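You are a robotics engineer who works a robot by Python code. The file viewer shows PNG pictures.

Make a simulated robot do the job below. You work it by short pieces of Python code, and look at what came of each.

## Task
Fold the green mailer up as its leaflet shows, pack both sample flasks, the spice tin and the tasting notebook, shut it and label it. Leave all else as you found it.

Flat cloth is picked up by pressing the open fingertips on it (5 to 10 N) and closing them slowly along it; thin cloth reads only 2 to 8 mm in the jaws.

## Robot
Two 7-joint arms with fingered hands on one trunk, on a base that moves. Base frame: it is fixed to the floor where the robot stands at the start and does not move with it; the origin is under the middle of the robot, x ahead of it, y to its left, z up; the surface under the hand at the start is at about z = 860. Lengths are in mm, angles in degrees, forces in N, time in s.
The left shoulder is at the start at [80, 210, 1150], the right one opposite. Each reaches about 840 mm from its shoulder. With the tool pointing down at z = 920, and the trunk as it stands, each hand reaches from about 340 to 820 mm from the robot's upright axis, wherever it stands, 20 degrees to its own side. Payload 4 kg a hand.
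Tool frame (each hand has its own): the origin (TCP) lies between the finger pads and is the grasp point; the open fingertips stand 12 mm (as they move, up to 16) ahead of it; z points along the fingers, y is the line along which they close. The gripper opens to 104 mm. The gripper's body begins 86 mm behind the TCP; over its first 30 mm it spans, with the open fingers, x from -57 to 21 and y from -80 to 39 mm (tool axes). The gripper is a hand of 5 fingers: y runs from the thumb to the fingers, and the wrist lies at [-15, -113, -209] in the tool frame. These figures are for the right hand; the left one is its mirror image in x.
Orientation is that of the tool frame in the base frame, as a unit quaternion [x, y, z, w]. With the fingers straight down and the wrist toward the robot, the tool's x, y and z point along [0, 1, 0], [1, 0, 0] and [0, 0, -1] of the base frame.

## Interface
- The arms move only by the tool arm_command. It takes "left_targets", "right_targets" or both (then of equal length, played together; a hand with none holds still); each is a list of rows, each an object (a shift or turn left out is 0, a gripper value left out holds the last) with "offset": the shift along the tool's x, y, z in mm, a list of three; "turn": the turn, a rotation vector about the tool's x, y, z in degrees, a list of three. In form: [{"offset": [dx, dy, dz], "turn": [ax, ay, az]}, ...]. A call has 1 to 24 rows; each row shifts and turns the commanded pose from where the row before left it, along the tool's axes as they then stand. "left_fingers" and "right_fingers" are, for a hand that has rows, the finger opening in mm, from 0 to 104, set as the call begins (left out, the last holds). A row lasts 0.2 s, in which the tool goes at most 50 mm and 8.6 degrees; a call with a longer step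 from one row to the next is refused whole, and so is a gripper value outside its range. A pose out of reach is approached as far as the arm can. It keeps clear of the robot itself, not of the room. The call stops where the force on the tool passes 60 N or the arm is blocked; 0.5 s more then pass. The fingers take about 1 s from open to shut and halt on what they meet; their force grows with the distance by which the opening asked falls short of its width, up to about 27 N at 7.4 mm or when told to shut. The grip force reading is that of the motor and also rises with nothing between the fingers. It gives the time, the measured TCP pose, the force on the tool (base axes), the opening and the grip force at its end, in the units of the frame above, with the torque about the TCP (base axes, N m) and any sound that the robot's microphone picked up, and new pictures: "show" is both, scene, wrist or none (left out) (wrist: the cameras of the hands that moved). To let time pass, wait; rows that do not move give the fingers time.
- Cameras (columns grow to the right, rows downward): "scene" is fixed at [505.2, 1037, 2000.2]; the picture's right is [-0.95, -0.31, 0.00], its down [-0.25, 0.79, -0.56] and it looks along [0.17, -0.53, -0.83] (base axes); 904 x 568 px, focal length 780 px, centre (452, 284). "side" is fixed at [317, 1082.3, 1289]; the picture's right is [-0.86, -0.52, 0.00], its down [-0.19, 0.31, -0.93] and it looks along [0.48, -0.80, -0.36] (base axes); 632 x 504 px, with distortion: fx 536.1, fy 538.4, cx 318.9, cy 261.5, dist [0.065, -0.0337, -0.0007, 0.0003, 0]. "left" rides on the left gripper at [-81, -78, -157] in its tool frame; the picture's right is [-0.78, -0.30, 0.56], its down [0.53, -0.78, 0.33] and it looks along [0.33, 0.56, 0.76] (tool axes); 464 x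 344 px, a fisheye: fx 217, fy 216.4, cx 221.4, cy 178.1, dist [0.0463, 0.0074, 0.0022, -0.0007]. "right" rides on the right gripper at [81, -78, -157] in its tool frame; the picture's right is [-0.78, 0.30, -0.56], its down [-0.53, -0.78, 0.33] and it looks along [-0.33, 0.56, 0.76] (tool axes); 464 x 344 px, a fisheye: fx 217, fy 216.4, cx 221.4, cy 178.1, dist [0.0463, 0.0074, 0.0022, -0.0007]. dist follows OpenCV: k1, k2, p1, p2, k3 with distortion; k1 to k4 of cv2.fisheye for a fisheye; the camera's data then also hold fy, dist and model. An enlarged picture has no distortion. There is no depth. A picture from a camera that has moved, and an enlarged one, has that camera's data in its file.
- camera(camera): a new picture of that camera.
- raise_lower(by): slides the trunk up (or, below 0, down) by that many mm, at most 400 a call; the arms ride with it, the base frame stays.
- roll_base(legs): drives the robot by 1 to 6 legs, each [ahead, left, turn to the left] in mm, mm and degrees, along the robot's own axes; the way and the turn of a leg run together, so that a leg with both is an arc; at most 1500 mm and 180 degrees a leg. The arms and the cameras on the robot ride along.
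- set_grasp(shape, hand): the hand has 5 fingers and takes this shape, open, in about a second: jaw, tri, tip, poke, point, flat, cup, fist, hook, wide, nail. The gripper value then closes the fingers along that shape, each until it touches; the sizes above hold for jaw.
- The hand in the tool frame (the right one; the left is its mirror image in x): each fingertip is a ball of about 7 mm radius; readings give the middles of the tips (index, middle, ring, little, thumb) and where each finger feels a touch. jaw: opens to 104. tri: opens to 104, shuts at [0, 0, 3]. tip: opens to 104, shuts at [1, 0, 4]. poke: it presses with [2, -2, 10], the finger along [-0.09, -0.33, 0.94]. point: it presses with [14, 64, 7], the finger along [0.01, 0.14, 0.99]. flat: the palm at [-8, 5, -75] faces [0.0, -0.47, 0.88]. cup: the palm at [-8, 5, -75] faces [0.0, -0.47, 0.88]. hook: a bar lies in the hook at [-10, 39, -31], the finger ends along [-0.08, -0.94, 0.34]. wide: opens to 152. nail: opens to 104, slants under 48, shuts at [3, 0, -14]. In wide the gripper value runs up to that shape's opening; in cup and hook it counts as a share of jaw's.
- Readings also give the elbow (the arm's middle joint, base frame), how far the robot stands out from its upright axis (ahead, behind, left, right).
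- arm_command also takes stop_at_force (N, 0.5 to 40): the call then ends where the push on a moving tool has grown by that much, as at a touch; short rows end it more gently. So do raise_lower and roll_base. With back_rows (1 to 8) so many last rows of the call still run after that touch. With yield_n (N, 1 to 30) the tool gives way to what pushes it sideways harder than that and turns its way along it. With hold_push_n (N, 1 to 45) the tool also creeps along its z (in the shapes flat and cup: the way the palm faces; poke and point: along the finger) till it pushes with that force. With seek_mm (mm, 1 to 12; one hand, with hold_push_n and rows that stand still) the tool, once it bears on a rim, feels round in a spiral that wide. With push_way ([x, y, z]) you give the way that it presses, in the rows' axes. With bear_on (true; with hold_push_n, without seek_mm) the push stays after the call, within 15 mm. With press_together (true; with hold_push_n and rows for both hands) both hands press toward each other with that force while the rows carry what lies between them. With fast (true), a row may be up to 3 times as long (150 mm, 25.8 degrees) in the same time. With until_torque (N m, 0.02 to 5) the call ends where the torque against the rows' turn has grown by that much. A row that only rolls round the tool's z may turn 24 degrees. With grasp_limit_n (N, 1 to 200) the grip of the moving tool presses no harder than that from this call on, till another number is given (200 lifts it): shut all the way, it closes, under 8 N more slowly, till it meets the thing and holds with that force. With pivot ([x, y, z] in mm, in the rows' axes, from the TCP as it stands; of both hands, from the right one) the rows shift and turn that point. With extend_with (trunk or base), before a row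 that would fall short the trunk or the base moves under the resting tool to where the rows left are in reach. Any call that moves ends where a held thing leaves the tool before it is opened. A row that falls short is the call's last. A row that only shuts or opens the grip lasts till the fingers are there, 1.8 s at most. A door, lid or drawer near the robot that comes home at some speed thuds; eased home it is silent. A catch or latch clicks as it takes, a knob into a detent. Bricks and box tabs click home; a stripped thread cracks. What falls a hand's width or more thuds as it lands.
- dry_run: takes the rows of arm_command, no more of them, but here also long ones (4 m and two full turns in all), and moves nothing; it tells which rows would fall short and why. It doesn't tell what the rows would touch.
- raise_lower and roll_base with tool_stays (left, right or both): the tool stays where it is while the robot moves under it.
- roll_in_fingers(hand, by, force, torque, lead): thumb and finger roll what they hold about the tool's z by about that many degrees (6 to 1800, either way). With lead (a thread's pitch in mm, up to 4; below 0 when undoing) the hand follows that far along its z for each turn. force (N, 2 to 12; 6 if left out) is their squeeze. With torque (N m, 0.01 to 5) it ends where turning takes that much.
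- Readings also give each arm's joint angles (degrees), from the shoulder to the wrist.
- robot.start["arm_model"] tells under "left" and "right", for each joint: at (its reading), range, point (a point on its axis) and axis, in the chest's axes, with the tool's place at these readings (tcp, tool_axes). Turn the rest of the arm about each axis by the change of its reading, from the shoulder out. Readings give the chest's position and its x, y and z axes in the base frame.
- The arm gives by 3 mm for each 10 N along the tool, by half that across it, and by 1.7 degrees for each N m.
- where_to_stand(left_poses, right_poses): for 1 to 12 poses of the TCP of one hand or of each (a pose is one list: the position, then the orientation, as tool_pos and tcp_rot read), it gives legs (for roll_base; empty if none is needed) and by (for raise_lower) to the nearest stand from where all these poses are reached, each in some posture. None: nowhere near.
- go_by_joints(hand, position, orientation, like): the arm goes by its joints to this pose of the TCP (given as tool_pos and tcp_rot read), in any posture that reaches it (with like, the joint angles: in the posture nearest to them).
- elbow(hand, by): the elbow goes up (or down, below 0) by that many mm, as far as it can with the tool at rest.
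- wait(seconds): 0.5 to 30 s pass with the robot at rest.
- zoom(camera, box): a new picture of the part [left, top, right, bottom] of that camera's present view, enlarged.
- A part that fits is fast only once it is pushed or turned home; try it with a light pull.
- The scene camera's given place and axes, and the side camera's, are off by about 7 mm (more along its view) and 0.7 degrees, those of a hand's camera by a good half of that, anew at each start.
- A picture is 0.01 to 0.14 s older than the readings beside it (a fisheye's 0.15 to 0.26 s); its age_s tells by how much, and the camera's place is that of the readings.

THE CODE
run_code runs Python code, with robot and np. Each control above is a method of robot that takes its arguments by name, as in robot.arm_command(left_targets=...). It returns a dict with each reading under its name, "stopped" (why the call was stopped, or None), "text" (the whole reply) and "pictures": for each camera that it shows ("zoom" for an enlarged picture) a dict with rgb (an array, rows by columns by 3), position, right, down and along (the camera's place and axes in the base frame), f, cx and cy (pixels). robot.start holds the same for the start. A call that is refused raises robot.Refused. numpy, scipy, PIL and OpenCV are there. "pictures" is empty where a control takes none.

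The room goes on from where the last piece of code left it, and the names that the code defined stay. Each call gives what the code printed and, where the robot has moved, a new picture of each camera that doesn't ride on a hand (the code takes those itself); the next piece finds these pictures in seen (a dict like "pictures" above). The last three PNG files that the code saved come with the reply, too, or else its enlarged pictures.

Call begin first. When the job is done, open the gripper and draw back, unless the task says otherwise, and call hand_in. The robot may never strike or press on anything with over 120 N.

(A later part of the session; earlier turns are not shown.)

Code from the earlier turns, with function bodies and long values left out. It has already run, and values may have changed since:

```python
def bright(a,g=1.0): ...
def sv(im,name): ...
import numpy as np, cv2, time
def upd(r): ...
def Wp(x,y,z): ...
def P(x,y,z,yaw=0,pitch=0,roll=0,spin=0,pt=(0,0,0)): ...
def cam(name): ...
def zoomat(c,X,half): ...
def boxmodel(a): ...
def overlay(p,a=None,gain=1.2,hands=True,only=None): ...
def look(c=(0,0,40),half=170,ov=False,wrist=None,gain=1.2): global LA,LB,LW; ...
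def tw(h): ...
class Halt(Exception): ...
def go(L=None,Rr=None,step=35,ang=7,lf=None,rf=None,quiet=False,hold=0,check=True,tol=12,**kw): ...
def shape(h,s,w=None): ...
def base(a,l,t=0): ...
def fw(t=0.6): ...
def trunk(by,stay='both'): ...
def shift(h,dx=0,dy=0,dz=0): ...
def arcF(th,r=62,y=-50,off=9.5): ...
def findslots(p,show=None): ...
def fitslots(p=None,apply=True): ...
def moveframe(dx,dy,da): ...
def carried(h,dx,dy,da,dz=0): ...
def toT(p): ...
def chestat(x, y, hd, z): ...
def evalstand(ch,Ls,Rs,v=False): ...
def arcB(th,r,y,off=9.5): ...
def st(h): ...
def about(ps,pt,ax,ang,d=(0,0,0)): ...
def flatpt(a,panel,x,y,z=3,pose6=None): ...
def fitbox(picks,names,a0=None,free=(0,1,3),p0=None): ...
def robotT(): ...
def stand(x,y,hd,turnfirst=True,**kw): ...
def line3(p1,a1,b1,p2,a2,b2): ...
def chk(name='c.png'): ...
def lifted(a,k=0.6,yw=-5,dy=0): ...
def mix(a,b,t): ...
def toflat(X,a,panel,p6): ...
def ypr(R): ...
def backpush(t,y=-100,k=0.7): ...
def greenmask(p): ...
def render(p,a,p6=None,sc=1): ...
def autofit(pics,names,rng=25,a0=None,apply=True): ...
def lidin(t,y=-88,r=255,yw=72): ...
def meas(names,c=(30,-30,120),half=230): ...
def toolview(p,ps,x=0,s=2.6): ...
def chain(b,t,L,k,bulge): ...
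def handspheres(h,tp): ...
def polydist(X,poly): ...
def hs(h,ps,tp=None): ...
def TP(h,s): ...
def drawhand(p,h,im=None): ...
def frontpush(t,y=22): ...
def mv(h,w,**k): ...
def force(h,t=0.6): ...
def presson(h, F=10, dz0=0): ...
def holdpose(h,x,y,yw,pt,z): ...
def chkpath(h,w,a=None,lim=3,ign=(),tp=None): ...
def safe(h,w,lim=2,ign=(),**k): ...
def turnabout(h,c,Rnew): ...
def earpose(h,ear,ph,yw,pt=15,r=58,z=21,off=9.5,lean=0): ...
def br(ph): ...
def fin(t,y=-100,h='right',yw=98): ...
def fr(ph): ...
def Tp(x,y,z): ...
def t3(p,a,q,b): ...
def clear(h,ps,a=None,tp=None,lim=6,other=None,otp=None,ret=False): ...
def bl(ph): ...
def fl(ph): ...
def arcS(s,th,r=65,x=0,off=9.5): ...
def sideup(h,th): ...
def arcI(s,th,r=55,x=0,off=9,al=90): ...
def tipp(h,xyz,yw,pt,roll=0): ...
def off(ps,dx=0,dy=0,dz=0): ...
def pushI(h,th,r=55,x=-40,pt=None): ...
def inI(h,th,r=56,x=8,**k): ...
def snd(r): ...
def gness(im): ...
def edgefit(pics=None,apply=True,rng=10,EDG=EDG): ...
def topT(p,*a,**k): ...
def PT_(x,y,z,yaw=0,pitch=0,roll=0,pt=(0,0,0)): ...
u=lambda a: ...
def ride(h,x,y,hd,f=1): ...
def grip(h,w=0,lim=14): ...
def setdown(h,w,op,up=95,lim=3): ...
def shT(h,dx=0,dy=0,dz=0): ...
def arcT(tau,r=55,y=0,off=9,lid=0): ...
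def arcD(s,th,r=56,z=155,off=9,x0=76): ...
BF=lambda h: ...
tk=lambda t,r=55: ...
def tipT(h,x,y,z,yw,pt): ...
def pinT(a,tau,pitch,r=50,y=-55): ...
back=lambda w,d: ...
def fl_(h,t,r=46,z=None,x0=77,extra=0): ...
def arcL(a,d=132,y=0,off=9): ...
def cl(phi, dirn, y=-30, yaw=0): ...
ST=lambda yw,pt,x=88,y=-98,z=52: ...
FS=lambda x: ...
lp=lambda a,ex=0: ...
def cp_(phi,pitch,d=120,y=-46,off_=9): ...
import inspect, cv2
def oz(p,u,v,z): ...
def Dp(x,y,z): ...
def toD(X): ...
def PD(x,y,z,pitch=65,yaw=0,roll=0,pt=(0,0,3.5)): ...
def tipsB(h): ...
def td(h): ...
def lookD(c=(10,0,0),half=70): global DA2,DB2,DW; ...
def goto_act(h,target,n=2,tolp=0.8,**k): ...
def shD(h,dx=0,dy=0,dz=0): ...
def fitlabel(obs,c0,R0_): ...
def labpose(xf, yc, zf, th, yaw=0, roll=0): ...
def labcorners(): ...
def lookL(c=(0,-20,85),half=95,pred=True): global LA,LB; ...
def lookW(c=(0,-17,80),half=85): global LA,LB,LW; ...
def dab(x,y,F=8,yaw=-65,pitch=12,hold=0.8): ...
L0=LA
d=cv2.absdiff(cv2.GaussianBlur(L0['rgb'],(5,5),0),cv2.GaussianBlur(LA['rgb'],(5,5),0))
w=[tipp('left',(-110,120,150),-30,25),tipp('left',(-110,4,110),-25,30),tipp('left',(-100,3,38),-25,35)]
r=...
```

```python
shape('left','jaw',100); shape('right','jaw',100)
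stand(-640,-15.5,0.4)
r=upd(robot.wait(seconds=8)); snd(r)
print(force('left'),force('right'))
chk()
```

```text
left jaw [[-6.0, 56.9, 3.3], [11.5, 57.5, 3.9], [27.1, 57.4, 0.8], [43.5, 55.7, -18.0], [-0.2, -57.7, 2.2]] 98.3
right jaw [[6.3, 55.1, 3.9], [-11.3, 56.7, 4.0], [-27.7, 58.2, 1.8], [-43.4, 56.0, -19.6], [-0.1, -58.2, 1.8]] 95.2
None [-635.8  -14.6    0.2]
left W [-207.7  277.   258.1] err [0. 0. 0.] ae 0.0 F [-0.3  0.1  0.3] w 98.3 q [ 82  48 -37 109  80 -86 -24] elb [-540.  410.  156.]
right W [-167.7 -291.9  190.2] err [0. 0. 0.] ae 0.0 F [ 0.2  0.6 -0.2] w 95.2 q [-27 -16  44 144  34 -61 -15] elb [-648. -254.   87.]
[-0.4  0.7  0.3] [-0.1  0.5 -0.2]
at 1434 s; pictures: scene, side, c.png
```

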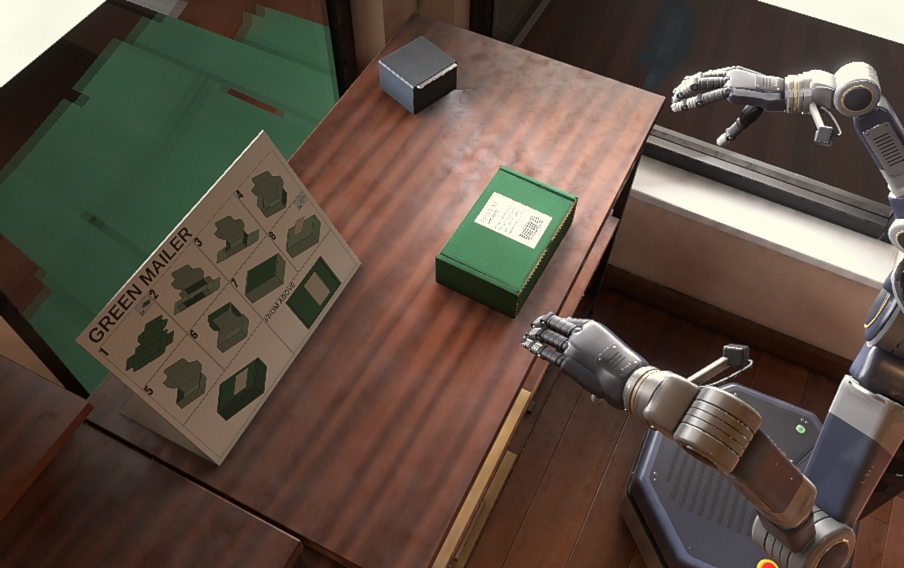

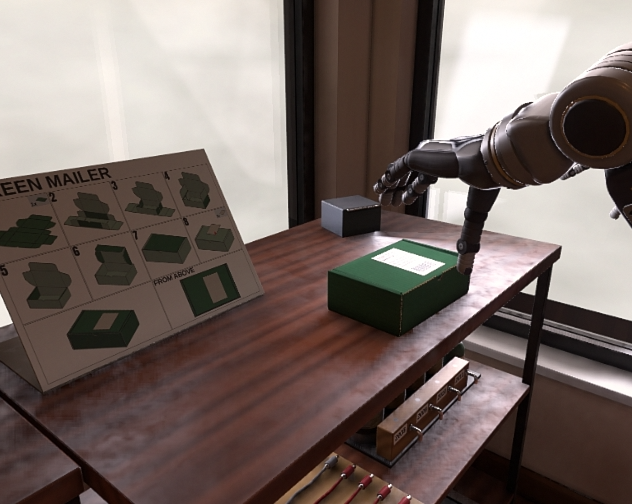

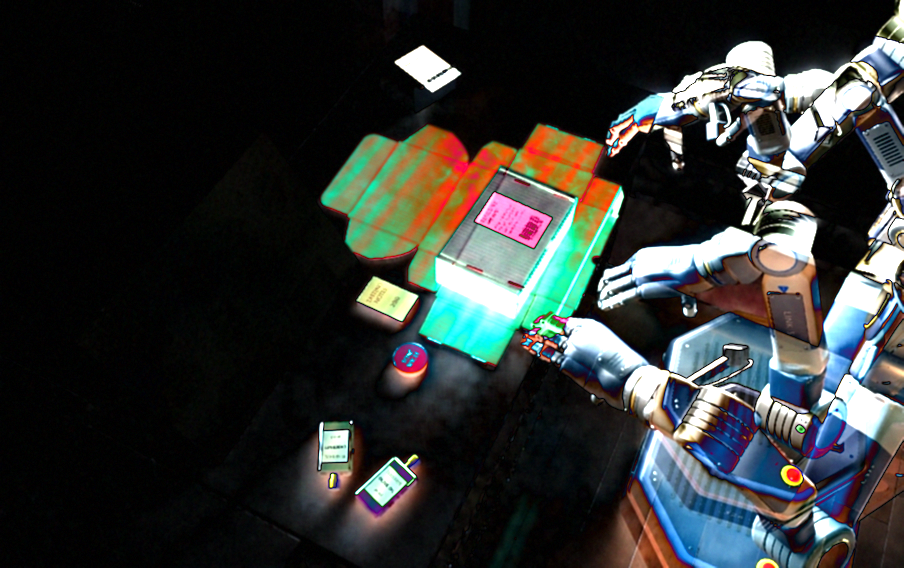

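```python
a=zoomat('scene',Wp(28,0,55),125); b=zoomat('side',Wp(28,0,45),135)
sv(bright(a['rgb'],1.1),'a.png'); sv(bright(b['rgb'],1.3),'b.png')
s0=robot.start['pictures'].get('side'); s1=robot.camera(camera='side')['pictures']['side']
if s0 is not None:
    d=cv2.absdiff(cv2.GaussianBlur(s1['rgb'],(3,3),0),cv2.GaussianBlur(s0['rgb'],(3,3),0)); sv(np.clip(d.astype(int)*3,0,255).astype(np.uint8),'c.png')
```

```text
at 1434 s; pictures: a.png, b.png, c.png
```

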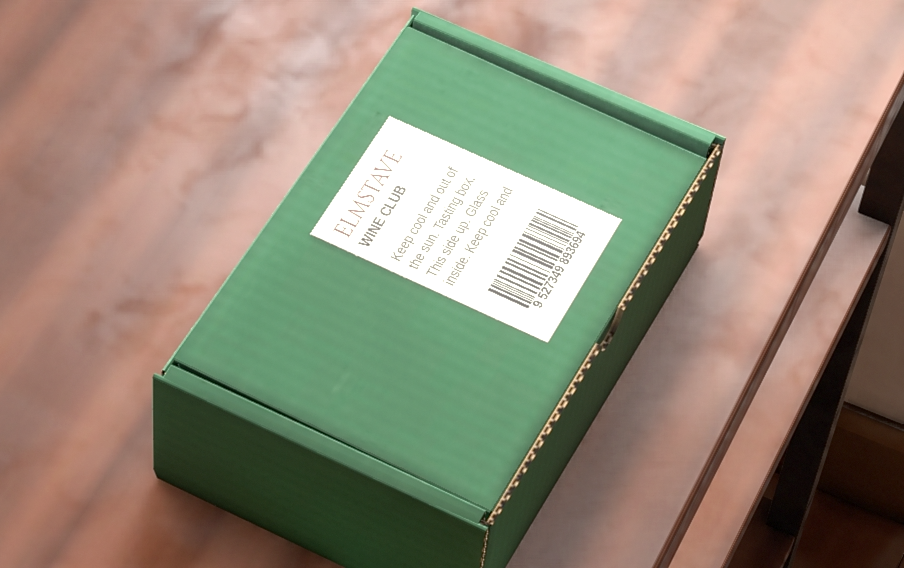

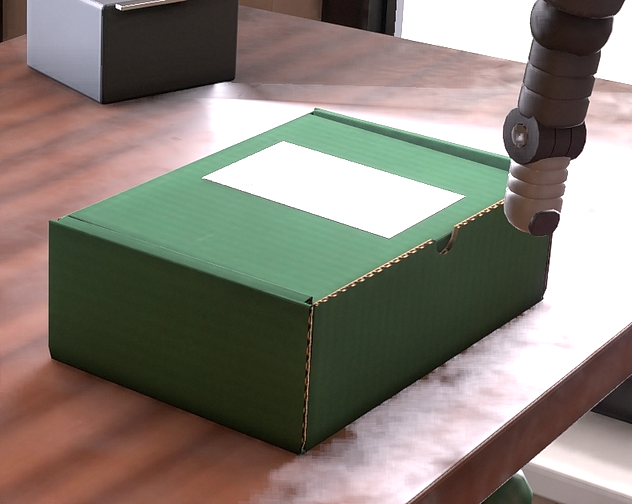

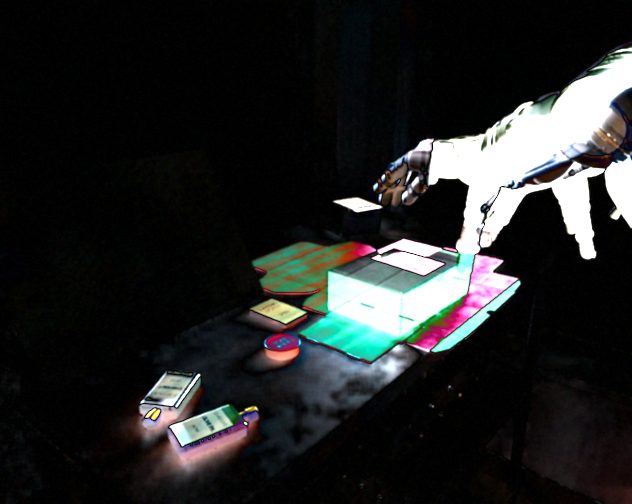

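Request:
hand_in()

```text
Handed in.
```

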